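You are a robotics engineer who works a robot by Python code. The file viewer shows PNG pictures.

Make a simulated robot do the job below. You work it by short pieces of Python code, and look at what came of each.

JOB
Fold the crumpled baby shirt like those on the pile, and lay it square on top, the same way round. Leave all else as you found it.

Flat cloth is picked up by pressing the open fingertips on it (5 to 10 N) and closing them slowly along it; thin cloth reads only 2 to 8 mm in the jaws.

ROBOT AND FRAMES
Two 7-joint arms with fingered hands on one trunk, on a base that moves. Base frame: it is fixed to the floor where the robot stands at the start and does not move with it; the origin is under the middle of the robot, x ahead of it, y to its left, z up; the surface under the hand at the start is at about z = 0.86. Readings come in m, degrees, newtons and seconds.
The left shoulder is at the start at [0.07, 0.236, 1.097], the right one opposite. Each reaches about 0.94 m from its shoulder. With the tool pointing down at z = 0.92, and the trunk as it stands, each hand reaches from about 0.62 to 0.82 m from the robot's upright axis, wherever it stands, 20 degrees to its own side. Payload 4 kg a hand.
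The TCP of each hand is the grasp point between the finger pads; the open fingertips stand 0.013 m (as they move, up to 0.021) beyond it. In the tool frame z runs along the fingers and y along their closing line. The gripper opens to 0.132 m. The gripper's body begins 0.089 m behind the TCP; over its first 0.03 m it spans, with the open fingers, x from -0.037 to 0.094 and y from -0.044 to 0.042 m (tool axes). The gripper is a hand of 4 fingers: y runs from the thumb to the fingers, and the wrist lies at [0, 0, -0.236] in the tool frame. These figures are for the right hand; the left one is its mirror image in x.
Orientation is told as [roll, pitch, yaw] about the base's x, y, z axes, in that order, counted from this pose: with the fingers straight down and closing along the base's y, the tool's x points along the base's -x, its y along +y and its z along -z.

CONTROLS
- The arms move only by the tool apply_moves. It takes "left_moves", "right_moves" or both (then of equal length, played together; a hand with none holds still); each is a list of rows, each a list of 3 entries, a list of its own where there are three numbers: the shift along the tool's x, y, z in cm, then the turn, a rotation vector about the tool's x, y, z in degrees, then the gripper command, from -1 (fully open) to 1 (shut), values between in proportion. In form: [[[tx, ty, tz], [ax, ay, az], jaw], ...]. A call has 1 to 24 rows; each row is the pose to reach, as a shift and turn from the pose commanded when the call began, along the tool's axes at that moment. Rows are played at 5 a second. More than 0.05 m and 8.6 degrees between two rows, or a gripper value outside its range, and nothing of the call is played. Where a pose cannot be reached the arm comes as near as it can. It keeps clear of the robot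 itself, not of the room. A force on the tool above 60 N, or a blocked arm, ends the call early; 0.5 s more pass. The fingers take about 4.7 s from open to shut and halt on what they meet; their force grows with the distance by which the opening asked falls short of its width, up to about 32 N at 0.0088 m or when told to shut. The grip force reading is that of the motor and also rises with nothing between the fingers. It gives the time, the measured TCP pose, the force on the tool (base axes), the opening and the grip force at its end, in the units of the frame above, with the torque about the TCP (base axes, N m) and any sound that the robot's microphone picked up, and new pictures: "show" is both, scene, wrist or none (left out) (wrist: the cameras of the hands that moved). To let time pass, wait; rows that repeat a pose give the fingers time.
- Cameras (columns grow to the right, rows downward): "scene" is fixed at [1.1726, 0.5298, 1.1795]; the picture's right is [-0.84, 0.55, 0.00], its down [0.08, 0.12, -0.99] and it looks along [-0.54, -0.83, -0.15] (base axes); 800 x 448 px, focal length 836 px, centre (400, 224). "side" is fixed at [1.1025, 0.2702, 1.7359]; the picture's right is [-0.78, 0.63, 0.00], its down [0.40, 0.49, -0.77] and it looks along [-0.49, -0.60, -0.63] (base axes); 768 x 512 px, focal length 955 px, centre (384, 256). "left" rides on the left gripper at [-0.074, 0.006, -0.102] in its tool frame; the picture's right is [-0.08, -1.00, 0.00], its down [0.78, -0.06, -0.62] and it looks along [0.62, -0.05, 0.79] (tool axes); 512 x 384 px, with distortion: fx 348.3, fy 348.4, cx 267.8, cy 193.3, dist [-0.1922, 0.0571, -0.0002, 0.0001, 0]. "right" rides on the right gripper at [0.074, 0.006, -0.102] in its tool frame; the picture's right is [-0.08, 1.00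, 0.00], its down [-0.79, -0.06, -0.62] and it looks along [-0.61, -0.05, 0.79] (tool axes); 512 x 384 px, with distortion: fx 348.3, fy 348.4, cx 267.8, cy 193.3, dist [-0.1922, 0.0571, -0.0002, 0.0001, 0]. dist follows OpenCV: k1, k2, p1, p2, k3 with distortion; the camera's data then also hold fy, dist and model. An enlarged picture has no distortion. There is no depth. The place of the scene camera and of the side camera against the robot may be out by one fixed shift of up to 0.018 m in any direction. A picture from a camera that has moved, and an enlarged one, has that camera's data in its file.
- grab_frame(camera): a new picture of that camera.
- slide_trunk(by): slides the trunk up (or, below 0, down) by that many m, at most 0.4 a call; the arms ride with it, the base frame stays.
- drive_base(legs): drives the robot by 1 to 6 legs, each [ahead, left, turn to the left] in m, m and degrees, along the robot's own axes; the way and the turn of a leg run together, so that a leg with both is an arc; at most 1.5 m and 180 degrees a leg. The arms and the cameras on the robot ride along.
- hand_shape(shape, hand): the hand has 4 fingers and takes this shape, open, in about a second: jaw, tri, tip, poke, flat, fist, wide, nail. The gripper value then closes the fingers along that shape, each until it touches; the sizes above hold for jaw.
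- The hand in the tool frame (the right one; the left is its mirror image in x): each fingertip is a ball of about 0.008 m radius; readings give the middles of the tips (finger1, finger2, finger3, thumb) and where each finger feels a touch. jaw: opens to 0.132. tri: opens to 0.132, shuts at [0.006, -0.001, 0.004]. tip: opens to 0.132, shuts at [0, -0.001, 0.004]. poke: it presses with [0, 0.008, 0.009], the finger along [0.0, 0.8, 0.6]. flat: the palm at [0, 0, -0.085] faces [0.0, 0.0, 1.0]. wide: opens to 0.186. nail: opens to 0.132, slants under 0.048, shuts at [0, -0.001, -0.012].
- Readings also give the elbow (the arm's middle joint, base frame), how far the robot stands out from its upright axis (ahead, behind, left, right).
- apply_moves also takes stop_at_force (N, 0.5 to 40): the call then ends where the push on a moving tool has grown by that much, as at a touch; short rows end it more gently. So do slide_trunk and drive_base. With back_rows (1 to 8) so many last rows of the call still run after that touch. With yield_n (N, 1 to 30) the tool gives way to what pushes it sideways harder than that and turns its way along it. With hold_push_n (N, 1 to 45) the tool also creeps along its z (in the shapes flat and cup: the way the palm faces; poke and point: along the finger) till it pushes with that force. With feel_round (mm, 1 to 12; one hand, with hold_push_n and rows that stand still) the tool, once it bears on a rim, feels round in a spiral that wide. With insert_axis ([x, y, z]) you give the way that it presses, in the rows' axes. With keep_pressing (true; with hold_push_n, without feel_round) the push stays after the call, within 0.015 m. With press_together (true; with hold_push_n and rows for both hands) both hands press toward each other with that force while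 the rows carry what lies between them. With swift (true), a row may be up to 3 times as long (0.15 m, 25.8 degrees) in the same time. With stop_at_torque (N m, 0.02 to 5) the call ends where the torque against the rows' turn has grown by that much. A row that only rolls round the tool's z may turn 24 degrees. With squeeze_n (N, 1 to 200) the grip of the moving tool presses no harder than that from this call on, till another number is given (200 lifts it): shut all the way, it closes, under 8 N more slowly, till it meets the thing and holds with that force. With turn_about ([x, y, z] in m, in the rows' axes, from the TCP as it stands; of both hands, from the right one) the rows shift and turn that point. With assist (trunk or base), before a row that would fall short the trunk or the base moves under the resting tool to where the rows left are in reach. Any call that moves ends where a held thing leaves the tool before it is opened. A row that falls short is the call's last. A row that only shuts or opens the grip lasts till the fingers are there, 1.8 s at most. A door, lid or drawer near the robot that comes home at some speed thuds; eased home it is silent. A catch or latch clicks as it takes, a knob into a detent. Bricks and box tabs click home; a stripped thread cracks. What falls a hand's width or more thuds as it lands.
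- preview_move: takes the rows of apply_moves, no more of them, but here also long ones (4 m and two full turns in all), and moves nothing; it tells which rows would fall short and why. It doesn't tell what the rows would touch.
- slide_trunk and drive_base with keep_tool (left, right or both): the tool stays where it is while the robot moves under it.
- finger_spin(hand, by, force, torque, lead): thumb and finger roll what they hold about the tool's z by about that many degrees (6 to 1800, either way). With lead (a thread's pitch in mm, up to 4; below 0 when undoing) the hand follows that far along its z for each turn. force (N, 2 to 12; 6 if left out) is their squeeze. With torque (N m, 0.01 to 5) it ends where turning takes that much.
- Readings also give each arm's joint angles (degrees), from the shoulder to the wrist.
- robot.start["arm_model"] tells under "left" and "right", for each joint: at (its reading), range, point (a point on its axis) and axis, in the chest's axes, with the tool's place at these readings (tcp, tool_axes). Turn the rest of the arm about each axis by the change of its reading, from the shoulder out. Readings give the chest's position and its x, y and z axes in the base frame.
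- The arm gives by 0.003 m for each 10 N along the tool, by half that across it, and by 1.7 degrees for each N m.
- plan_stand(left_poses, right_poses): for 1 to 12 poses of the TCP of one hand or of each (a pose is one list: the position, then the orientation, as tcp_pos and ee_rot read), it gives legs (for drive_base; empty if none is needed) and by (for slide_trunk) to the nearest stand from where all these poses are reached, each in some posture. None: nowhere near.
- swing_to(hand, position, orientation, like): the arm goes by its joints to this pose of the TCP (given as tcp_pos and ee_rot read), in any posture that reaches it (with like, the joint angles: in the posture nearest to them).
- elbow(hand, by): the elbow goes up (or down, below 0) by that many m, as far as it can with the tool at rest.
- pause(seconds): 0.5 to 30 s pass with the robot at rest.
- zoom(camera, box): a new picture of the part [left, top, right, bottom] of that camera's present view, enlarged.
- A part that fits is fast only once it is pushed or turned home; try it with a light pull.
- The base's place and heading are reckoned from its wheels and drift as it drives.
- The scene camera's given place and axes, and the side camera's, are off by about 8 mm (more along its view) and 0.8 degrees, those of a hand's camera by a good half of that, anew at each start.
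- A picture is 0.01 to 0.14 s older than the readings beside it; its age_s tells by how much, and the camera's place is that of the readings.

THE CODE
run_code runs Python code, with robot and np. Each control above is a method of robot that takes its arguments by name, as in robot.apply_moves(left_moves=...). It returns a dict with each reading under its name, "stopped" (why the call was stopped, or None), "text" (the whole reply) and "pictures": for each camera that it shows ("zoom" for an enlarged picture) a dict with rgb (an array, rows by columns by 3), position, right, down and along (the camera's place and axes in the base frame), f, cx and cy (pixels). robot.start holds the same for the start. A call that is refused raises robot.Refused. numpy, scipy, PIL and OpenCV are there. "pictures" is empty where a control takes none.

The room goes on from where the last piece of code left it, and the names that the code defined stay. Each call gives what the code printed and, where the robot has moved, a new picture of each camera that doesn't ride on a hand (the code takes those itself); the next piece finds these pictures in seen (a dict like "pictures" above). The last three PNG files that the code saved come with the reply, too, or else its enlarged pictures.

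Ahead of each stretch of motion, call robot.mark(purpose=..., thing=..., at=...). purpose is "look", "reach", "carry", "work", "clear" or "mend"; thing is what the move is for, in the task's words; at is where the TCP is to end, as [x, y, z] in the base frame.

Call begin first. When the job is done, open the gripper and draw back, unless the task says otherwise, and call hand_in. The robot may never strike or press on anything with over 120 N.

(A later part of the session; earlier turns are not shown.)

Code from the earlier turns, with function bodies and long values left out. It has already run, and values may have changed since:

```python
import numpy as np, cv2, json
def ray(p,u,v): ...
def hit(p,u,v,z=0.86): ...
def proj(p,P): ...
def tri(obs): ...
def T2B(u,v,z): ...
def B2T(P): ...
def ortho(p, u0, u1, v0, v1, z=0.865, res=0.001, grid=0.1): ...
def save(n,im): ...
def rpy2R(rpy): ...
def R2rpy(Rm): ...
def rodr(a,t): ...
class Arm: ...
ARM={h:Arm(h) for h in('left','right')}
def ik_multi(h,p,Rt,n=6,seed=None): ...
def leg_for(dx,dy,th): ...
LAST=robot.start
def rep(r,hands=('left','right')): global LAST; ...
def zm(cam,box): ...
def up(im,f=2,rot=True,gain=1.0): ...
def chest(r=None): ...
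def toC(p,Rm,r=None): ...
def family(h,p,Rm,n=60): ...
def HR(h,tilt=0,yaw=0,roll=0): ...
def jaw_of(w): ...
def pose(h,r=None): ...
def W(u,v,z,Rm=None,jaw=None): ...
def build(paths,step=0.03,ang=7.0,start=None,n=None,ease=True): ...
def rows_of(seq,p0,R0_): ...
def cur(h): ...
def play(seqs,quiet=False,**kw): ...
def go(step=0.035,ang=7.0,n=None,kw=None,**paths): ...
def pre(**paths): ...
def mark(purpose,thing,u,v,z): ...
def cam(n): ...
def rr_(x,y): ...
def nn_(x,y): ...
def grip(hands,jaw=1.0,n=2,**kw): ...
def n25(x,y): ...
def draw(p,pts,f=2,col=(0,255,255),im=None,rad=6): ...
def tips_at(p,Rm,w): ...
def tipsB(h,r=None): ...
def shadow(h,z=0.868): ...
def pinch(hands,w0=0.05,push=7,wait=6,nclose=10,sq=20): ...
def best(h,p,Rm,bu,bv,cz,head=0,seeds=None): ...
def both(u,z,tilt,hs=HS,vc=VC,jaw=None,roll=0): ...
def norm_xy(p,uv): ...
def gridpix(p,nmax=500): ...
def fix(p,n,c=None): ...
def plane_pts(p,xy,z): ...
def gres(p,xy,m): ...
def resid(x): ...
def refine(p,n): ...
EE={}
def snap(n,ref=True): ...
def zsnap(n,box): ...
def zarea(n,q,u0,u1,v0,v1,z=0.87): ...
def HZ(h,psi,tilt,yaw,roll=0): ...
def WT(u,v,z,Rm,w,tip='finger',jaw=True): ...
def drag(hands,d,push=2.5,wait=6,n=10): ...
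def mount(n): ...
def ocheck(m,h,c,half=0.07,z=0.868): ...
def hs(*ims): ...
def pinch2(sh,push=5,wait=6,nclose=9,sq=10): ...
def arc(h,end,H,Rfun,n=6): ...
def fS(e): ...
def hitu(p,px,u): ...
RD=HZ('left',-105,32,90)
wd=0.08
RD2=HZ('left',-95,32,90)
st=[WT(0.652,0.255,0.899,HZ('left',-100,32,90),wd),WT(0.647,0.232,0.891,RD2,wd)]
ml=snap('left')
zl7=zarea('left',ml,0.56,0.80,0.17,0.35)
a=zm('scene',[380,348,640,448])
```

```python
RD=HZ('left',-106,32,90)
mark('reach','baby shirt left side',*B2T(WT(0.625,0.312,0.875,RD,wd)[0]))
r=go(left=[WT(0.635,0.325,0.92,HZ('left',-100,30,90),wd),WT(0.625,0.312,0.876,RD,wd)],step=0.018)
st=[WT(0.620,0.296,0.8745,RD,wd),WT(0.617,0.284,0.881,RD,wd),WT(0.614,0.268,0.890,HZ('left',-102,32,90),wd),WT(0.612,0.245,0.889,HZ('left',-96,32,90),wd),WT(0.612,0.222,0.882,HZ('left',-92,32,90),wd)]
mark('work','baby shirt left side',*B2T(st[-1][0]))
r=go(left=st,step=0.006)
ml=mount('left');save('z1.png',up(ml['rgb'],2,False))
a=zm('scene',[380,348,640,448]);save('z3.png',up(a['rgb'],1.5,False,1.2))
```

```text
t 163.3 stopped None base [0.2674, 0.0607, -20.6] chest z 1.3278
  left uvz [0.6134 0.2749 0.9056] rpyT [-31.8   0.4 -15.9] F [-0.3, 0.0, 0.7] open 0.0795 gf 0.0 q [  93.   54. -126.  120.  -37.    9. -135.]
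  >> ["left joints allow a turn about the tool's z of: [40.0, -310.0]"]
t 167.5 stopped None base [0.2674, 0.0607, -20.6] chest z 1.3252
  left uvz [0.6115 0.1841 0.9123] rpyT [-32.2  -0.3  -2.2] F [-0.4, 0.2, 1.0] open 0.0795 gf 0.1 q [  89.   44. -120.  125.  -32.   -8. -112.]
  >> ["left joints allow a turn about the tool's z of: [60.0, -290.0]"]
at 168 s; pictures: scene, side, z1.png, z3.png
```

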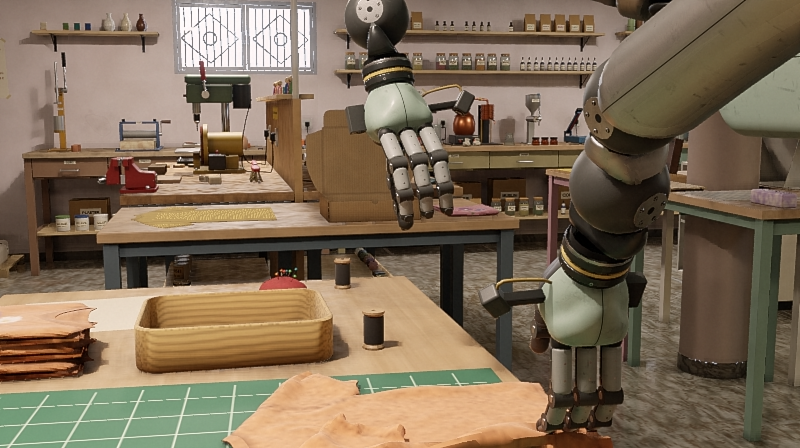

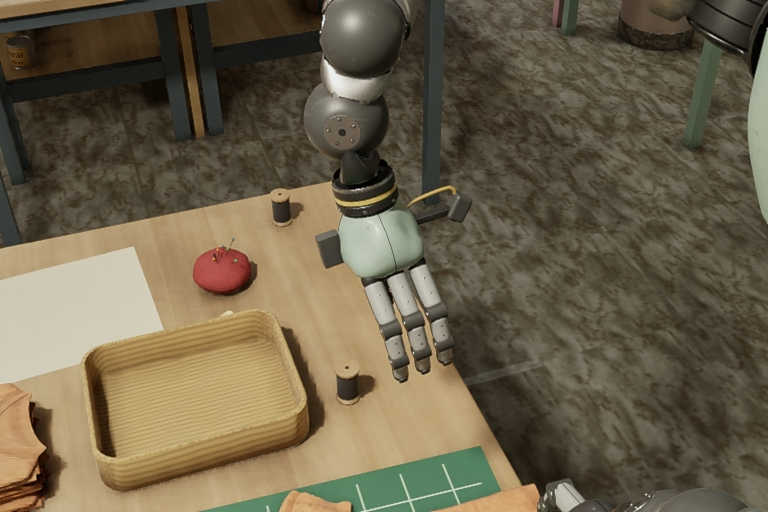

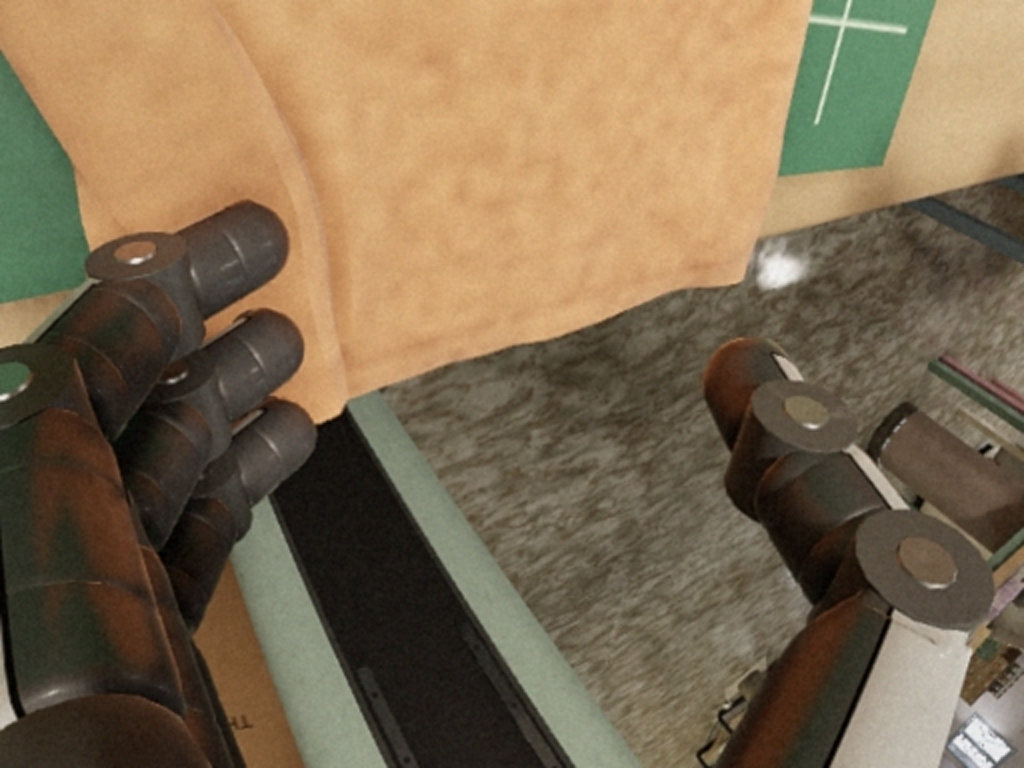

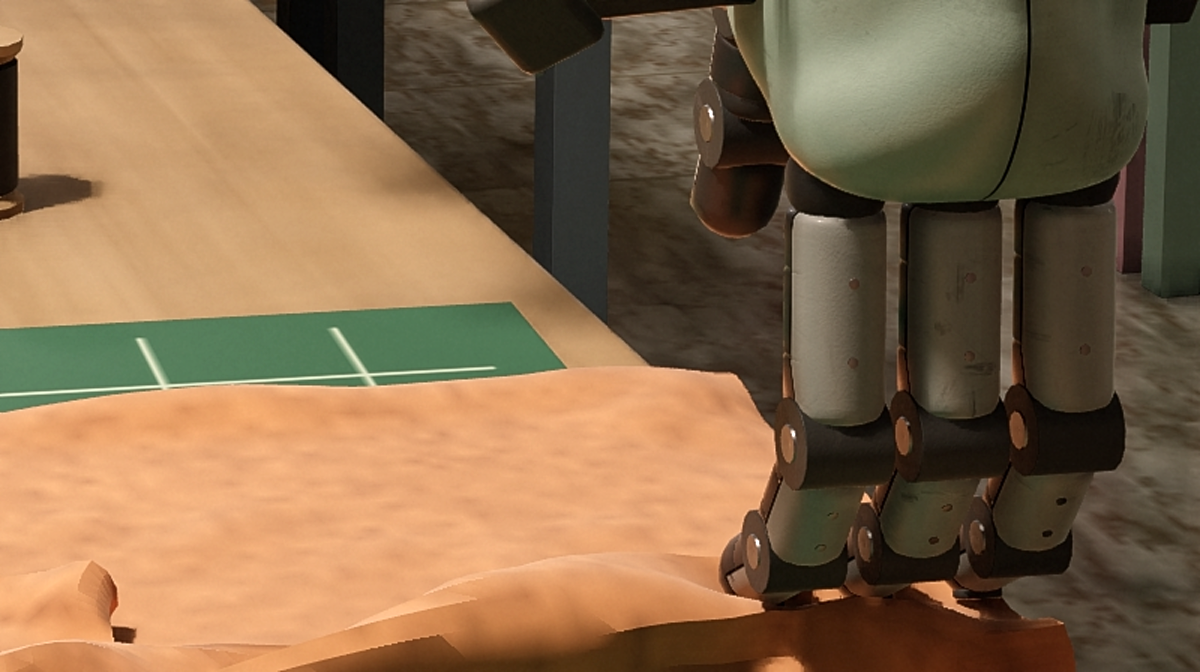

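```python
s=snap('side');sc=snap('scene',False)
z1=zarea('side',s,0.55,0.97,-0.05,0.35)
save('a.png',z1['rgb']);save('b.png',ortho(z1,0.53,1.0,-0.1,0.4,z=0.868,res=0.0006,grid=0.05))
save('c.png',hs(up(cam('left')['rgb'],1.5),up(cam('right')['rgb'],1.5)))
```

```text
at 168 s; pictures: a.png, b.png, c.png
```

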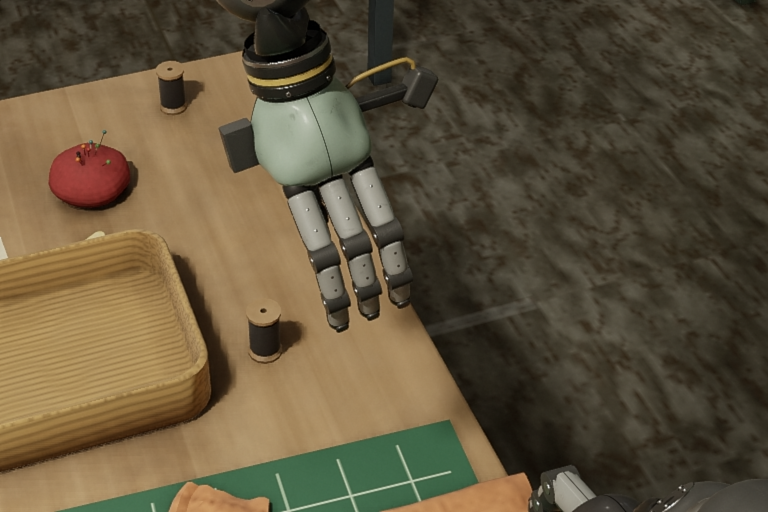

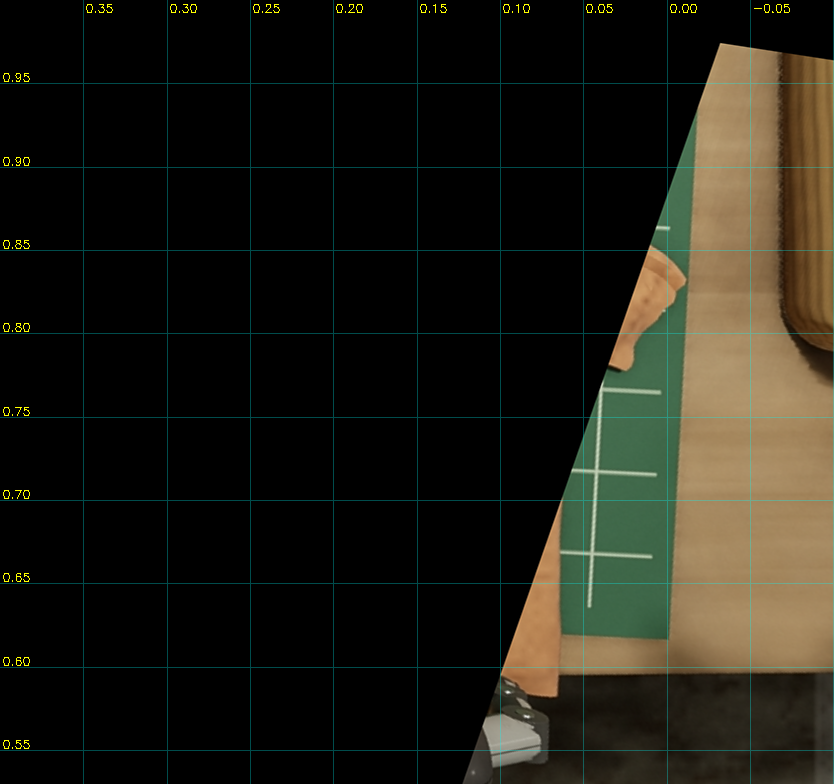

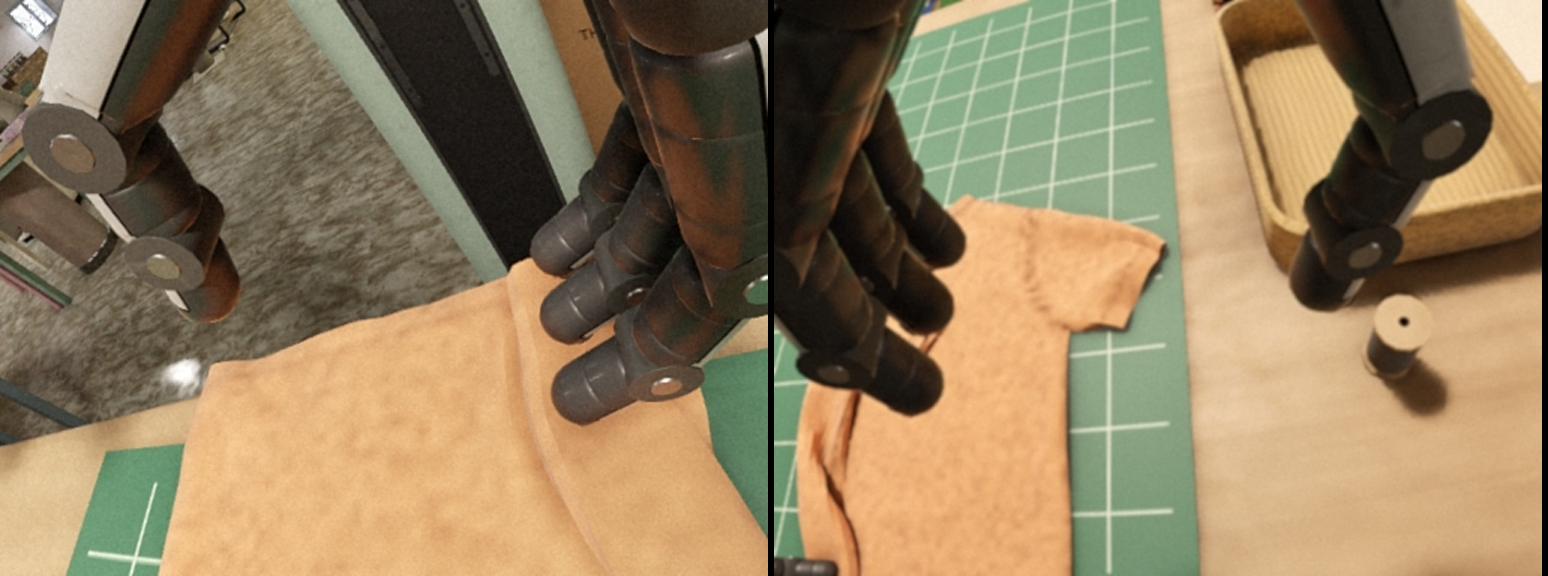

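```python
R1=HZ('left',-92,32,90);R2=HR('left',28,0,-12)
path=[W(0.6115,0.186,0.955,R1),W(0.65,0.23,1.03,HR('left',12,0,-22)),W(0.74,0.27,1.09,R2)]
pre(left=path)
mark('clear','baby shirt',0.74,0.27,1.09)
r=go(left=path)
L=snap('left');Rr=snap('right');print(EE)
save('a.png',hs(up(L['rgb'],1.5),up(Rr['rgb'],1.5)))
save('b.png',ortho(L,0.53,1.0,-0.08,0.4,z=0.868,res=0.0006,grid=0.05))
save('c.png',ortho(Rr,0.53,1.0,-0.08,0.4,z=0.868,res=0.0006,grid=0.05))
```

```text
preview: every row is in reach
left fingertips at the last pose, as now bent (base frame): [[0.825, 0.04, 1.086], [0.805, 0.044, 1.075], [0.785, 0.049, 1.065], [0.772, -0.045, 1.097]]
t 169.8 stopped None base [0.2674, 0.0607, -20.6] chest z 1.3266
  left uvz [0.7401 0.2709 1.0897] rpyT [-13.8 -27.1   6.6] F [0.3, -0.5, 0.4] open 0.0795 gf 0.0 q [ 118.   43. -114.  134.  -61.  -16.  -89.]
  >> ["left joints allow a turn about the tool's z of: [80.0, -260.0]"]
{'left': array([-0.0002, -0.0005,  0.0002,  0.0006, -0.0034, -0.0001]), 'right': array([ 0.0007,  0.0014,  0.0008, -0.0025,  0.001 ,  0.0006]), 'side': array([-0.0005,  0.0002,  0.0175, -0.012 , -0.0041,  0.0032]), 'scene': array([0., 0., 0., 0., 0., 0.])}
at 170 s; pictures: scene, side, a.png, b.png, c.png
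```

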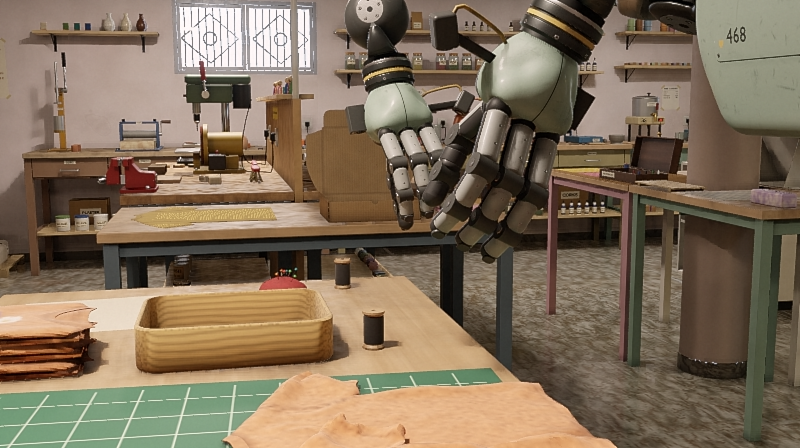

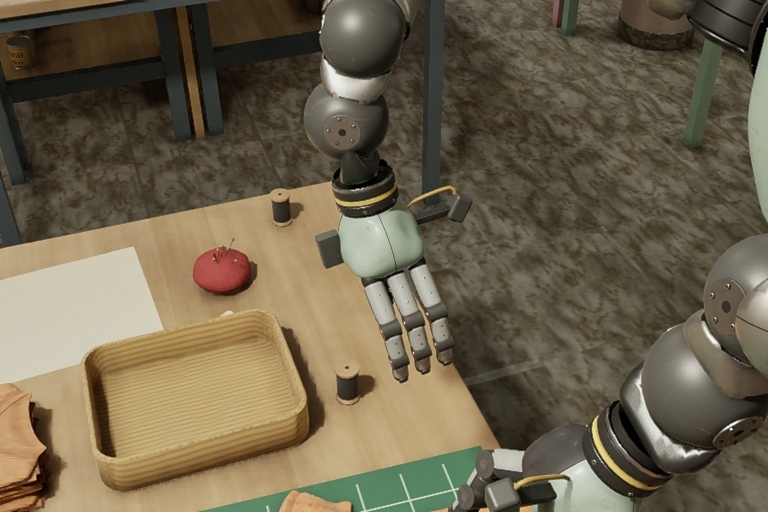

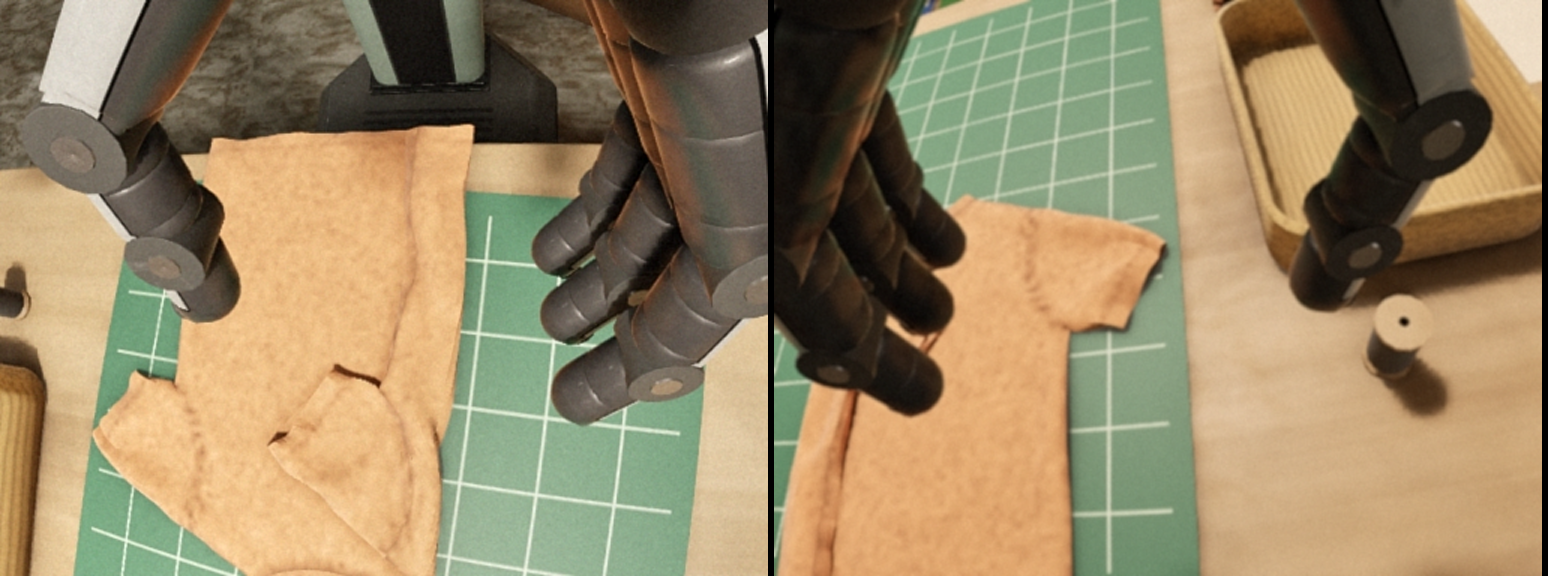

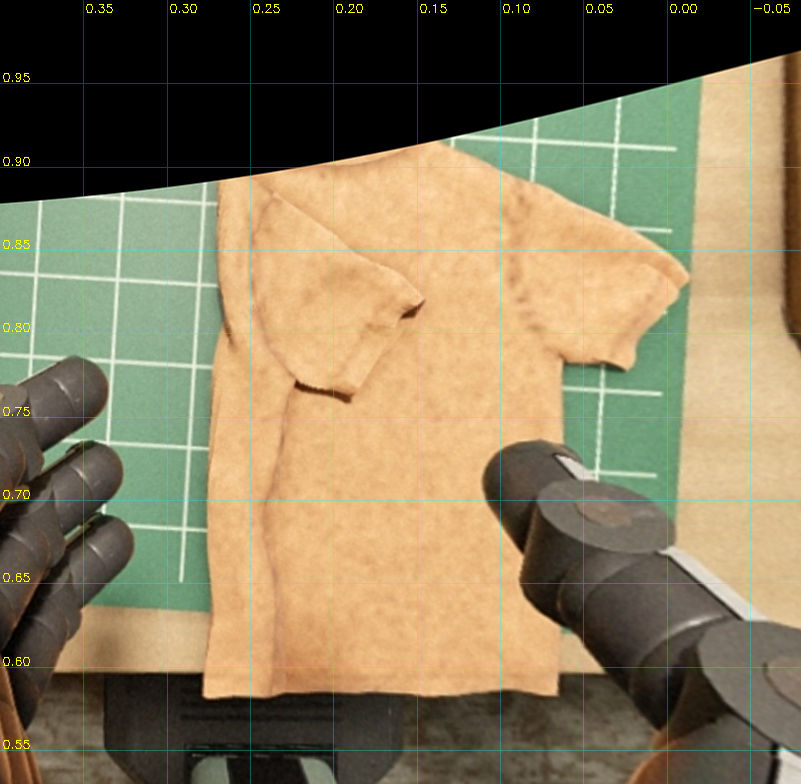

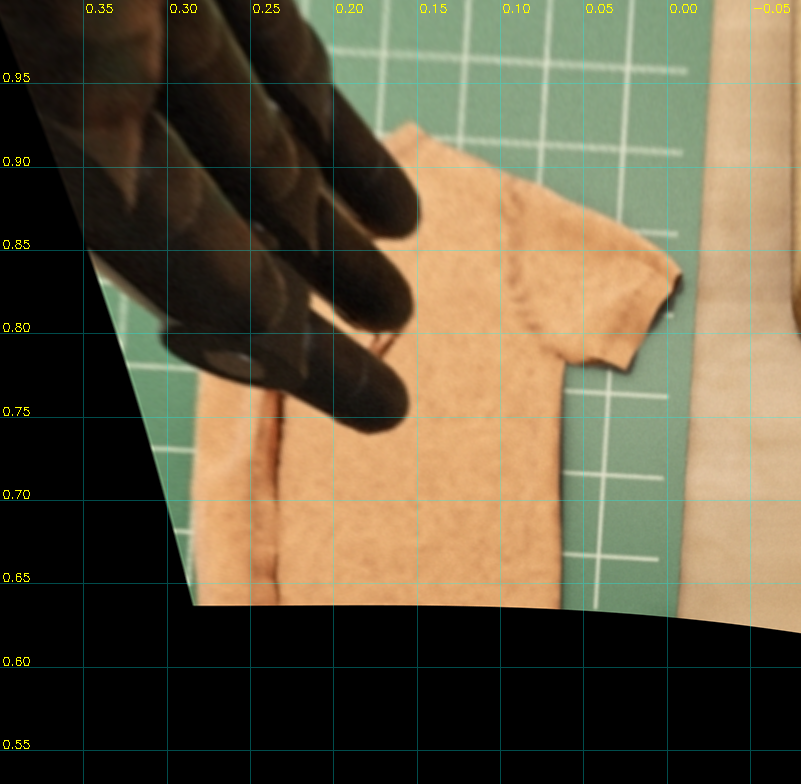

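```python
wp=0.032
psiR=34.4;nR=np.array([-np.sin(np.radians(psiR)),-np.cos(np.radians(psiR))])
eR=np.array([0.8175,-0.0005]);gR=eR-nR*0.015
RR1=HR('right',0,-180-psiR)
wr=[W(0.79,0.008,0.985,HR('right',-3,-202,4),jaw_of(0.05)),W(*gR,0.908,RR1,jaw_of(wp))]
wl=[W(0.77,0.35,1.10,HR('left',28,0,-19)),W(0.80,0.42,1.10,HR('left',28,0,-26),jaw_of(0.10))]
chk=[W(*gR,0.873,RR1),W(0.839,0.133,0.985,HR('right',3,-182,-10)),W(0.843,0.24,0.9,HR('right',8,-157,-16))]
pre(left=wl+wl[-1:]*3,right=wr+chk)
for w in chk: print(best('right',w[0],w[1],0.230,0.148,1.326,seeds=[LAST['right_joint angles']]))
```

```text
preview: right hand would fall short: row 5 (row 5: joint 2, 5 at its end (1 is at the shoulder); short by 0.058 m and 11.0 degrees; no clear posture reaches the last pose from here; it does with the base 0.0 m ahead and 0.1 to the left; it does with the tool turned by [11.0, -9.0, 3.0] degrees about the base axes; with assist the robot looks for a place from which the rows are in reach)
left fingertips at the last pose, as now bent (base frame): [[0.932, 0.157, 1.085], [0.911, 0.159, 1.075], [0.891, 0.162, 1.066], [0.881, 0.077, 1.119]]
right fingertips at the last pose, as now bent (base frame): [[0.848, -0.014, 0.88], [0.871, -0.012, 0.88], [0.894, -0.012, 0.88], [0.879, -0.115, 0.914]]
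(17, array([  87,   19, -112,   72,  -67,    4,   89]))
(10, array([ 101,   -7, -122,   62,  -74,   19,   69]))
(1, array([ 49, -22, -34,  43, -31, -99, -46]))
at 170 s; pictures: scene, side
```

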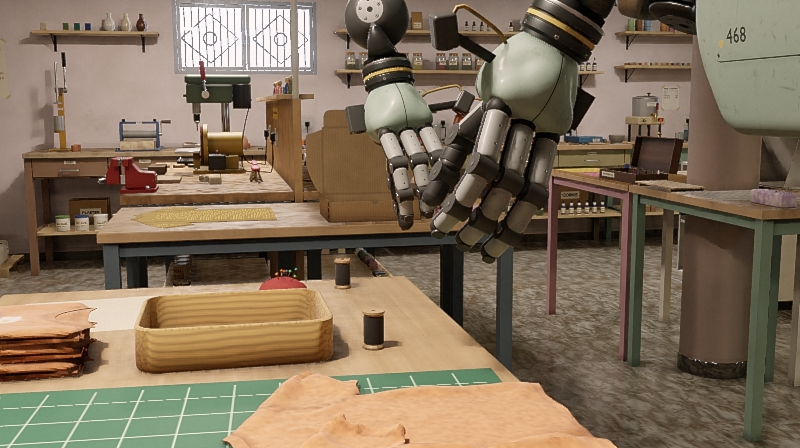

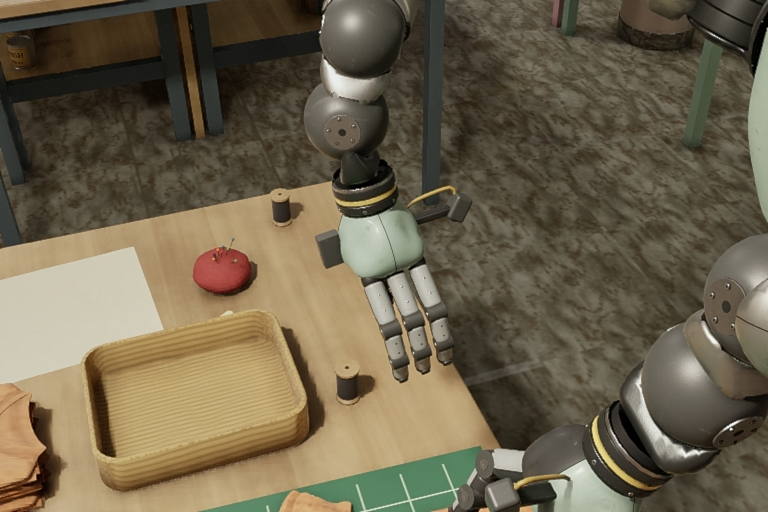

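```python
sd=[[101,-7,-122,62,-74,19,69],[110,0,-120,70,-70,20,50]]
for bv in (0.148,0.20):
  for tilt,yaw,roll in [(8,-157,-16),(8,-157,0),(15,-157,0),(20,-157,0),(15,-157,8),(25,-157,-8),(15,-170,0),(25,-170,-5)]:
    print(bv,tilt,yaw,roll,best('right',T2B(0.843,0.24,0.902),HR('right',tilt,yaw,roll),0.230,bv,1.326,seeds=sd))
print(ARM['right'].rng)
```

```text
0.148 8 -157 -16 (1, array([ 49, -22, -34,  43, -31, -99, -46]))
0.148 8 -157 0 (10, array([  83,  -13, -105,   44,  -72,   -2,   36]))
0.148 15 -157 0 (13, array([  82,   -8, -101,   56,  -71,  -15,   41]))
0.148 20 -157 0 (16, array([  83,   -7, -106,   63,  -67,  -18,   47]))
0.148 15 -157 8 (21, array([  85,   -2, -108,   67,  -59,   -9,   47]))
0.148 25 -157 -8 (8, array([ 78, -12, -99,  57, -76, -32,  44]))
0.148 15 -170 0 (13, array([  81,   -8, -101,   56,  -71,  -15,   54]))
0.148 25 -170 -5 (11, array([ 78,  -9, -99,  61, -73, -32,  57]))
0.2 8 -157 -16 (1, array([  81,  -22, -107,   28,  -83,   -8,   29]))
0.2 8 -157 0 (18, array([  89,   -4, -113,   60,  -66,    3,   44]))
0.2 15 -157 0 (20, array([  88,   -1, -112,   69,  -64,   -8,   48]))
0.2 20 -157 0 (21, array([  88,    1, -112,   74,  -63,  -15,   51]))
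0.2 15 -157 8 (26, array([  87,    6, -109,   75,  -58,   -9,   47]))
0.2 25 -157 -8 (11, array([  83,   -4, -106,   70,  -73,  -27,   50]))
0.2 15 -170 0 (19, array([  88,   -1, -111,   69,  -65,   -9,   61]))
0.2 25 -170 -5 (17, array([  87,   -3, -112,   74,  -67,  -22,   67]))
[[ -66.  170.]
 [ -23.  147.]
 [-147.  147.]
 [   2.  144.]
 [ -84.   84.]
 [-115.  115.]
 [-172.  172.]]
at 170 s; pictures: none, as the robot has not moved
```

```python
chk=[W(*gR,0.873,RR1),W(0.839,0.133,0.985,HR('right',6,-185,-6)),W(0.843,0.24,0.9,HR('right',16,-159,-3))]
pre(left=wl+wl[-1:]*3,right=wr+chk)
mark('reach','baby shirt right sleeve',gR[0],gR[1],0.908)
r=go(left=wl,right=wr,step=0.02,ang=6)
mr=mount('right');save('z1.png',up(mr['rgb'],2,True))
save('o1.png',ocheck(mr,'right',gR,0.07,0.870))
print(B2T(tipsB('right')))
```

```text
preview: every row is in reach
left fingertips at the last pose, as now bent (base frame): [[0.932, 0.157, 1.085], [0.911, 0.159, 1.075], [0.891, 0.162, 1.066], [0.881, 0.077, 1.119]]
right fingertips at the last pose, as now bent (base frame): [[0.853, -0.011, 0.883], [0.876, -0.01, 0.888], [0.898, -0.01, 0.893], [0.876, -0.116, 0.905]]
t 173.3 stopped None base [0.2674, 0.0607, -20.6] chest z 1.327
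  left uvz [0.7991 0.4202 1.1004] rpyT [-29.  -25.2  13. ] F [0.3, -0.7, 0.7] open 0.0996 gf 0.0 q [ 115.   76. -114.  120.  -49.    1. -128.]
  right uvz [0.8267 0.0135 0.9087] rpyT [  0.3   0.1 -34.2] F [0.0, 0.2, 0.0] open 0.033 gf 0.1 q [  94.   18. -118.   78.  -64.   10.   94.]
  >> ["left joints allow a turn about the tool's z of: [40.0, -300.0]", "right joints allow a turn about the tool's z of: [90.0, -280.0]"]
[[ 0.8213  0.0456  0.9041]
 [ 0.8403  0.0329  0.9042]
 [ 0.859   0.0202  0.9039]
 [ 0.8121 -0.0079  0.9055]]
at 173 s; pictures: scene, side, z1.png, o1.png
```

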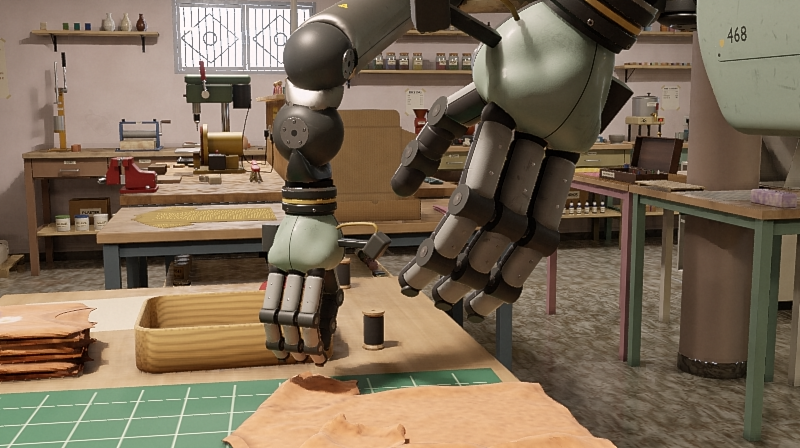

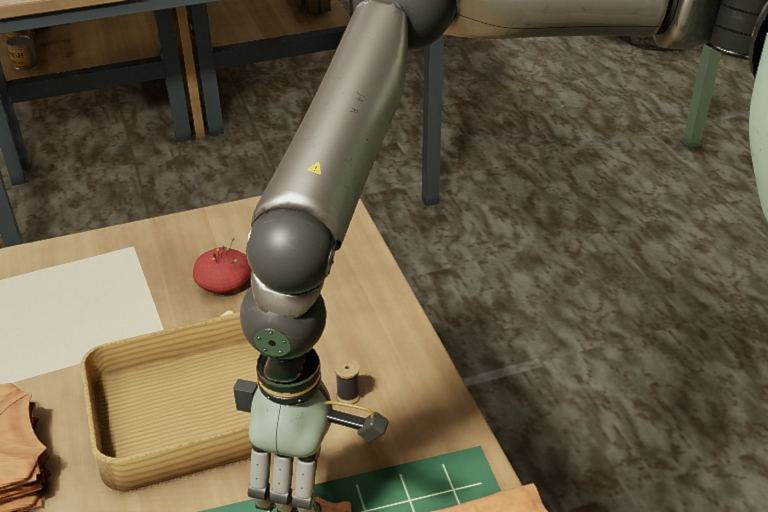

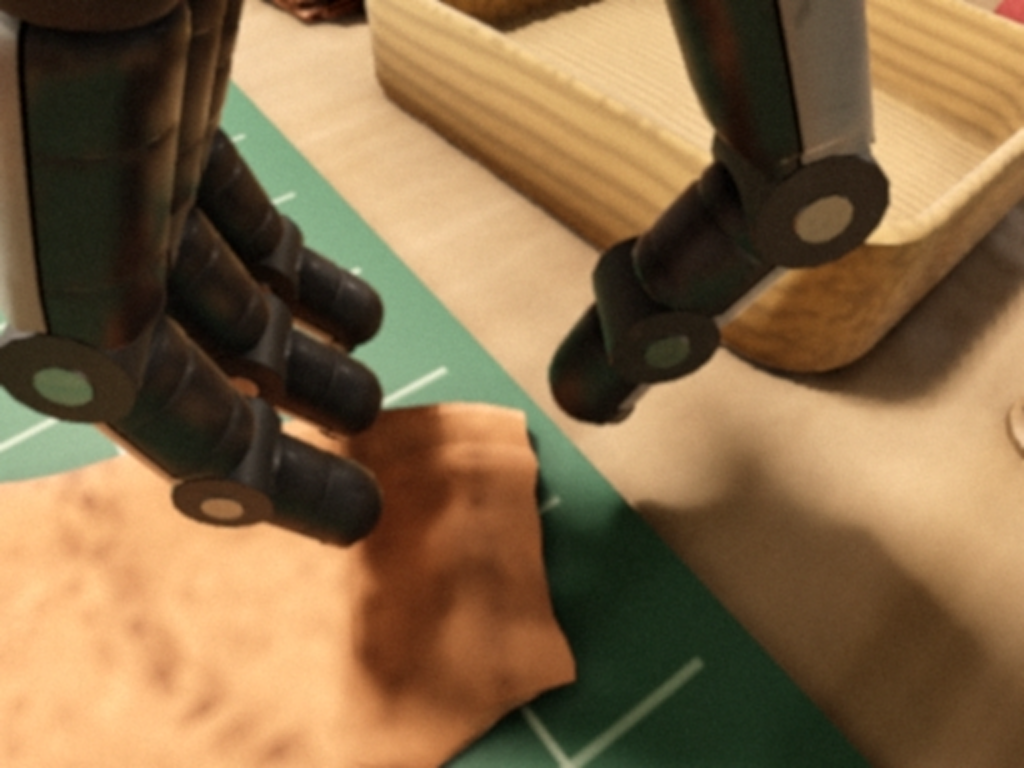

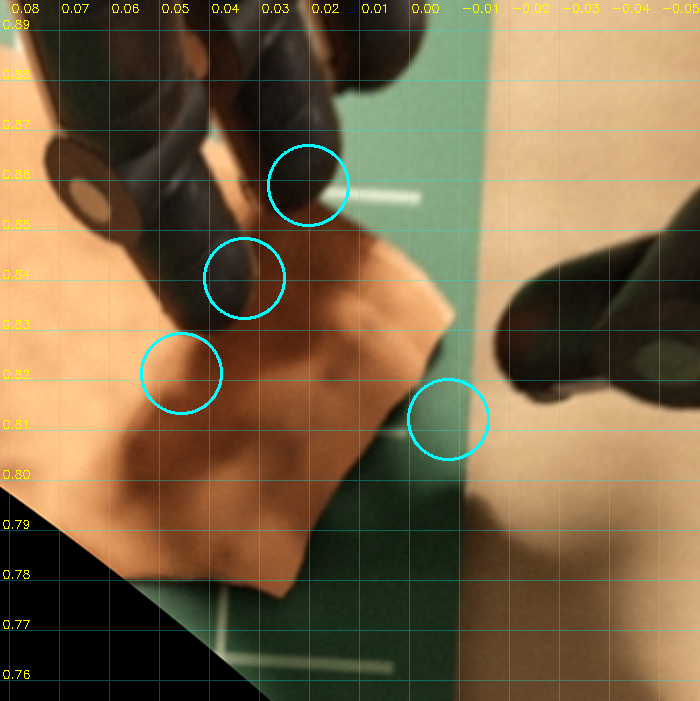

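```python
gR2=gR-nR*0.002
mark('reach','baby shirt right sleeve',gR2[0],gR2[1],0.879)
r=go(right=[W(*gR2,0.879,RR1)],step=0.012)
e=gR2-nR*0.016
mark('work','baby shirt right sleeve',e[0],e[1],0.875)
r=pinch2({'right':-nR*0.016})
mr=mount('right');b=zm('right',[180,100,360,235]);save('z1.png',hs(up(mr['rgb'],1.5,True),up(b['rgb'],1.5,True,1.3)))
a=zm('scene',[230,320,410,421]);save('z3.png',up(a['rgb'],1.3,False,1.2))
```

```text
t 174.4 stopped None base [0.2674, 0.0607, -20.6] chest z 1.3261
  right uvz [0.8267 0.0135 0.8792] rpyT [ -0.2  -0.1 -34.2] F [0.3, 0.0, -0.1] open 0.033 gf 0.0 q [  92.   16. -121.   75.  -61.    9.   94.]
  >> ["right joints allow a turn about the tool's z of: [90.0, -280.0]"]
t 178.1 stopped None base [0.2673, 0.0607, -20.6] chest z 1.3261
  right uvz [0.836  0.0258 0.8752] rpyT [ -0.1  -0.1 -34.7] F [-1.0, -0.5, 5.5] open 0.0099 gf 9.9 q [  91.   14. -121.   71.  -61.   10.   94.]
  >> ["right joints allow a turn about the tool's z of: [90.0, -280.0]"]
right [[0.0236, 0.0084, 0.0028], [0.0001, 0.0088, 0.0023], [-0.0233, 0.0084, 0.0035], [0.0003, -0.0085, -0.0005]]
at 179 s; pictures: scene, side, z1.png, z3.png
```

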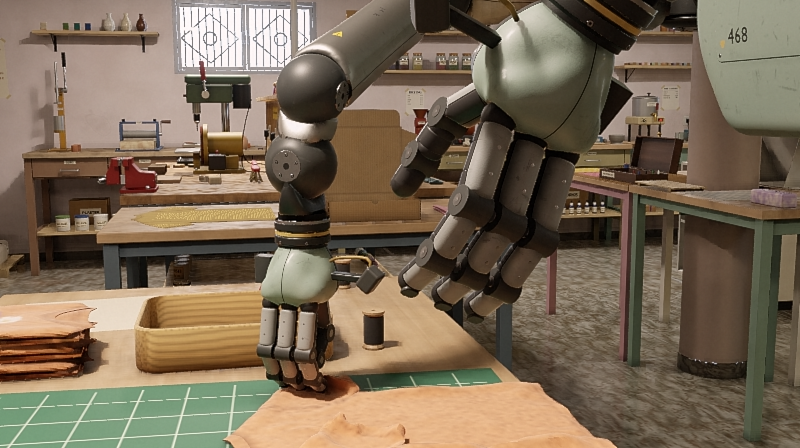

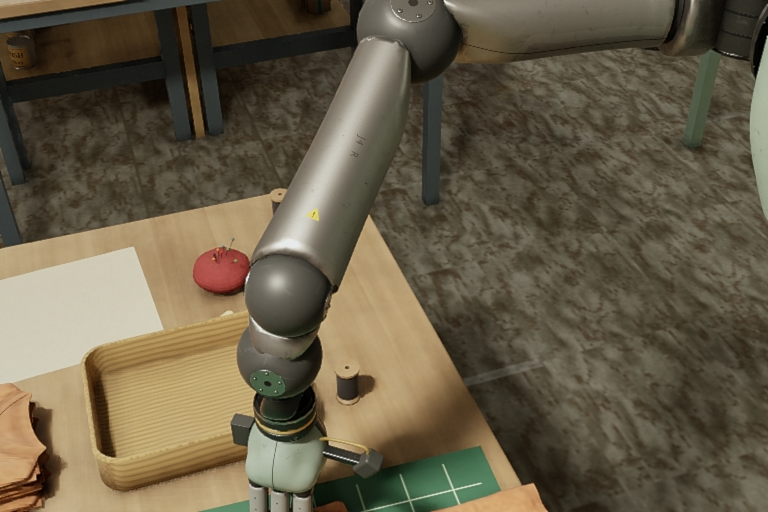

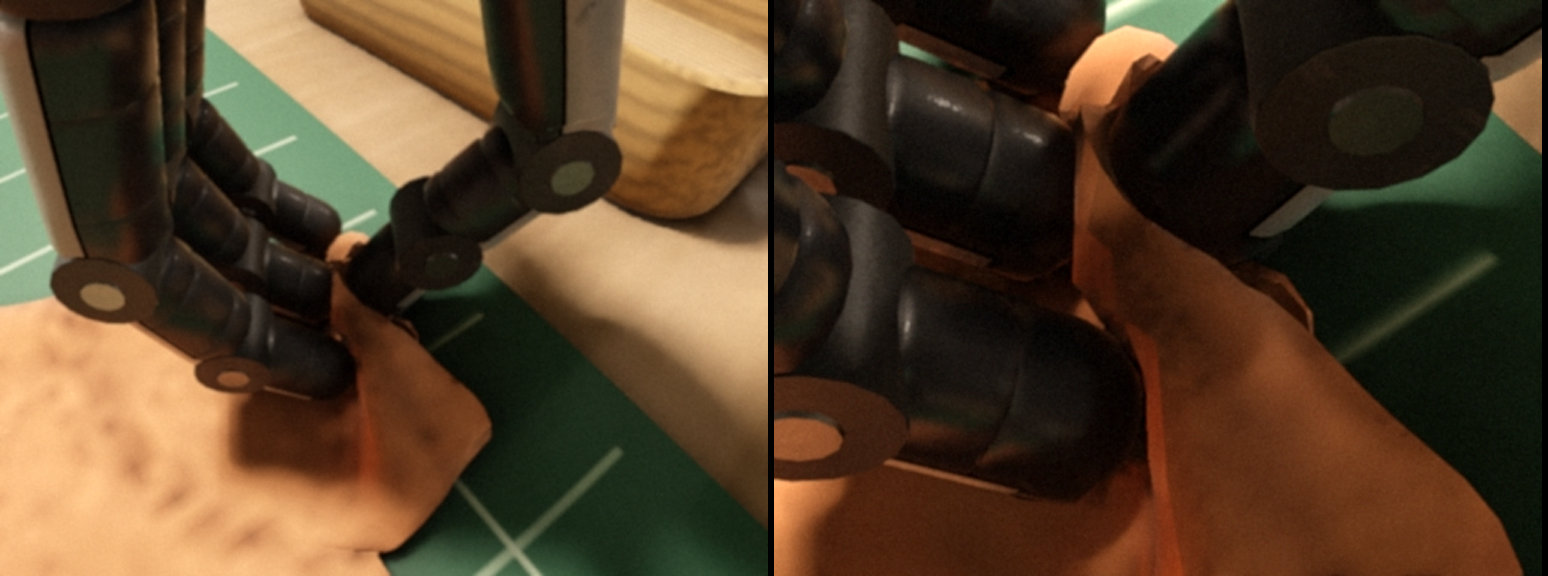

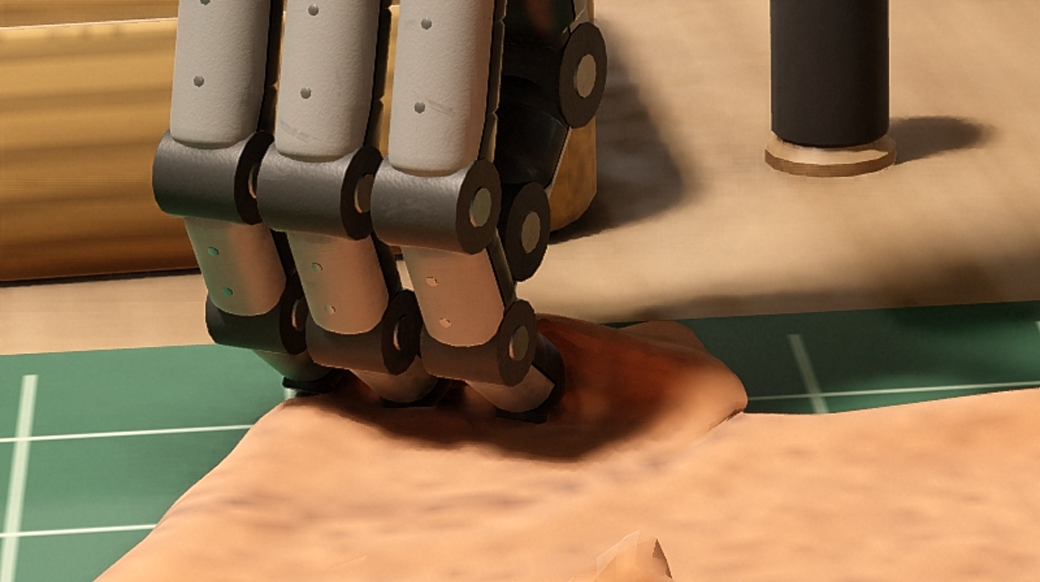

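```python
wr=[W(0.837,0.038,0.925,HR('right',1,-208,-2)),W(0.838,0.078,0.965,HR('right',3,-197,-4)),W(0.840,0.133,0.982,HR('right',6,-185,-6)),W(0.842,0.188,0.966,HR('right',10,-173,-5)),W(0.843,0.222,0.936,HR('right',14,-164,-4)),W(0.844,0.238,0.905,HR('right',16,-159,-3))]
pre(right=wr)
mark('work','baby shirt right side',0.844,0.238,0.905)
r=go(right=wr,step=0.016,ang=4.5)
ml=snap('left');mr=mount('right');print(EE['left'])
save('left.png',hs(up(ml['rgb'],1.5,False),up(mr['rgb'],1.5,True)))
save('o1.png',ortho(ml,0.53,1.0,0.0,0.35,z=0.872,res=0.0006,grid=0.05))
a=zm('scene',[200,288,560,448]);save('z3.png',up(a['rgb'],1.5,False,1.2))
```

```text
preview: every row is in reach
right fingertips at the last pose, as now bent (base frame): [[0.852, -0.059, 0.893], [0.875, -0.056, 0.897], [0.897, -0.057, 0.904], [0.874, -0.072, 0.903]]
t 188.4 stopped None base [0.2674, 0.0607, -20.6] chest z 1.3267
  right uvz [0.8433 0.2391 0.9024] rpyT [ -9.  -13.7  22.7] F [-0.1, 0.2, 0.0] open 0.0063 gf 10.3 q [  92.  -15. -122.   59.  -62.    1.   56.]
  >> ["right joints allow a turn about the tool's z of: [190.0, -240.0]"]
[-0.      0.0007  0.0011 -0.0031 -0.0041 -0.0022]
at 189 s; pictures: scene, side, left.png, o1.png, z3.png
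```

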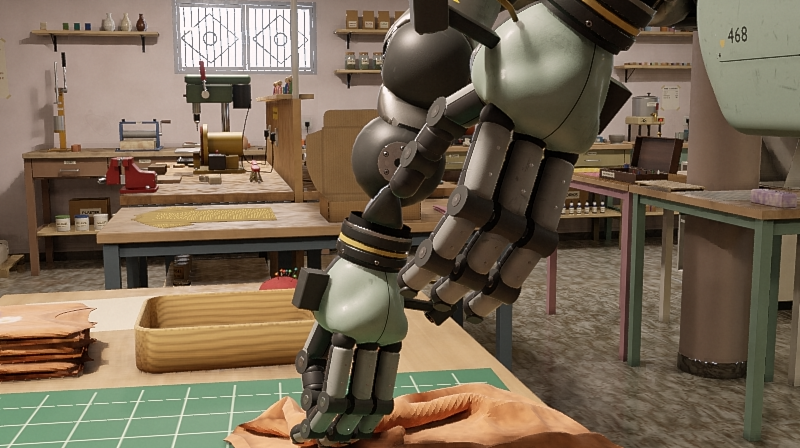

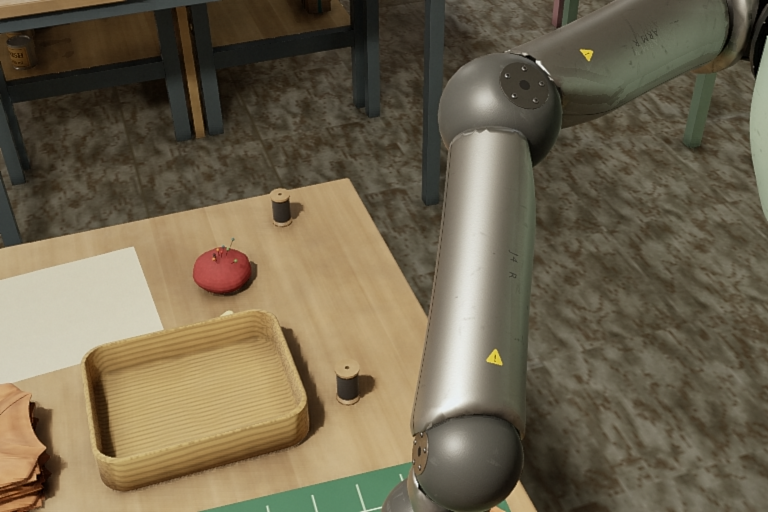

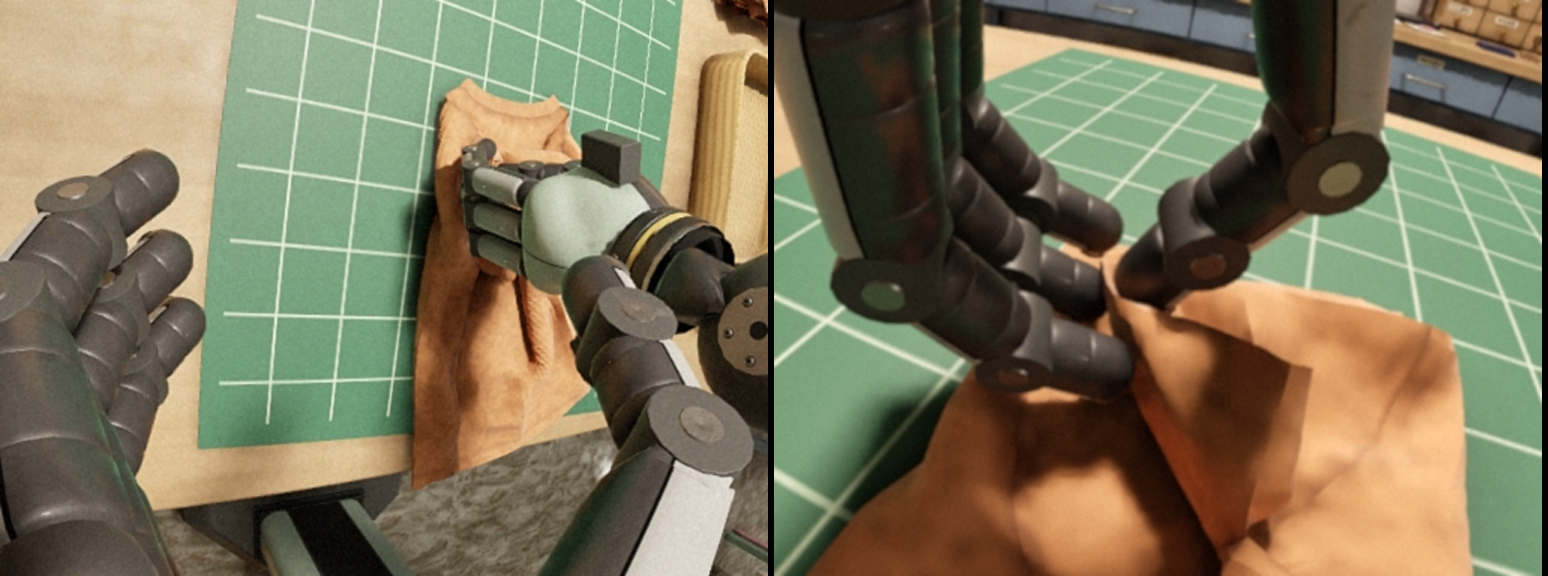

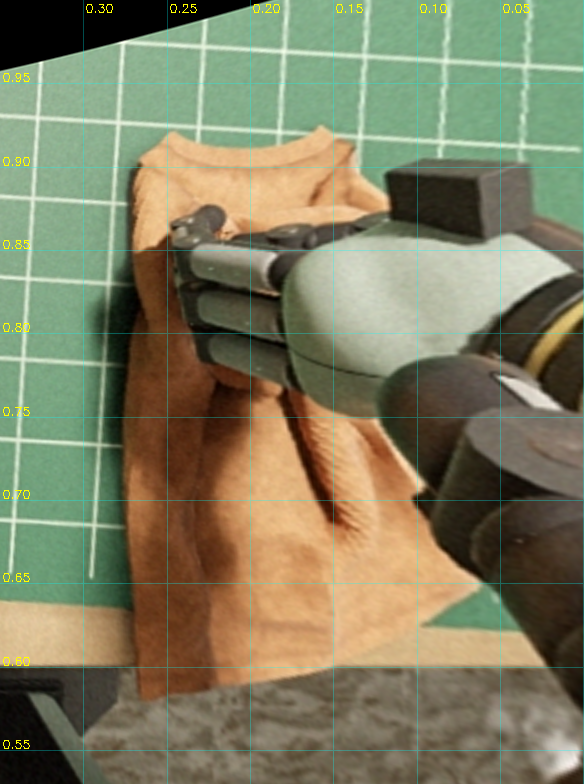

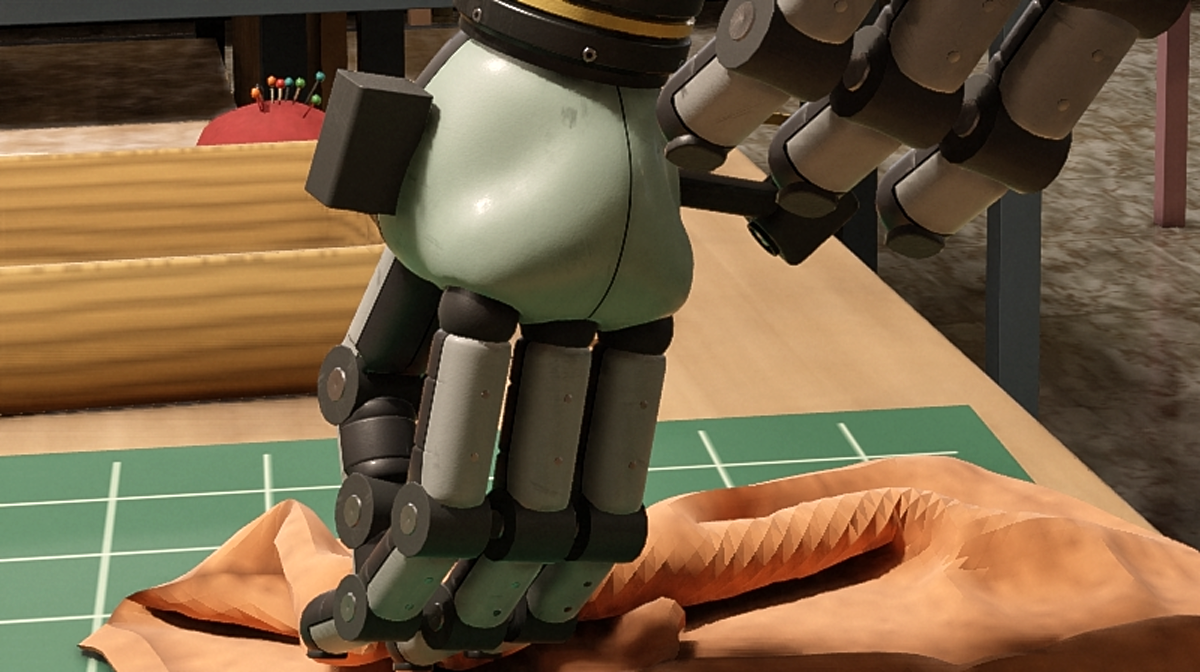

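```python
a=zm('left',[260,130,440,330]);save('z1.png',up(a['rgb'],2,False,1.1))
b=zm('right',[0,0,330,250]);save('z2.png',up(b['rgb'],2,True,1.3))
a=zm('scene',[340,348,640,448]);save('z3.png',up(a['rgb'],1.7,False,1.2))
```

```text
at 189 s; pictures: z1.png, z2.png, z3.png
```

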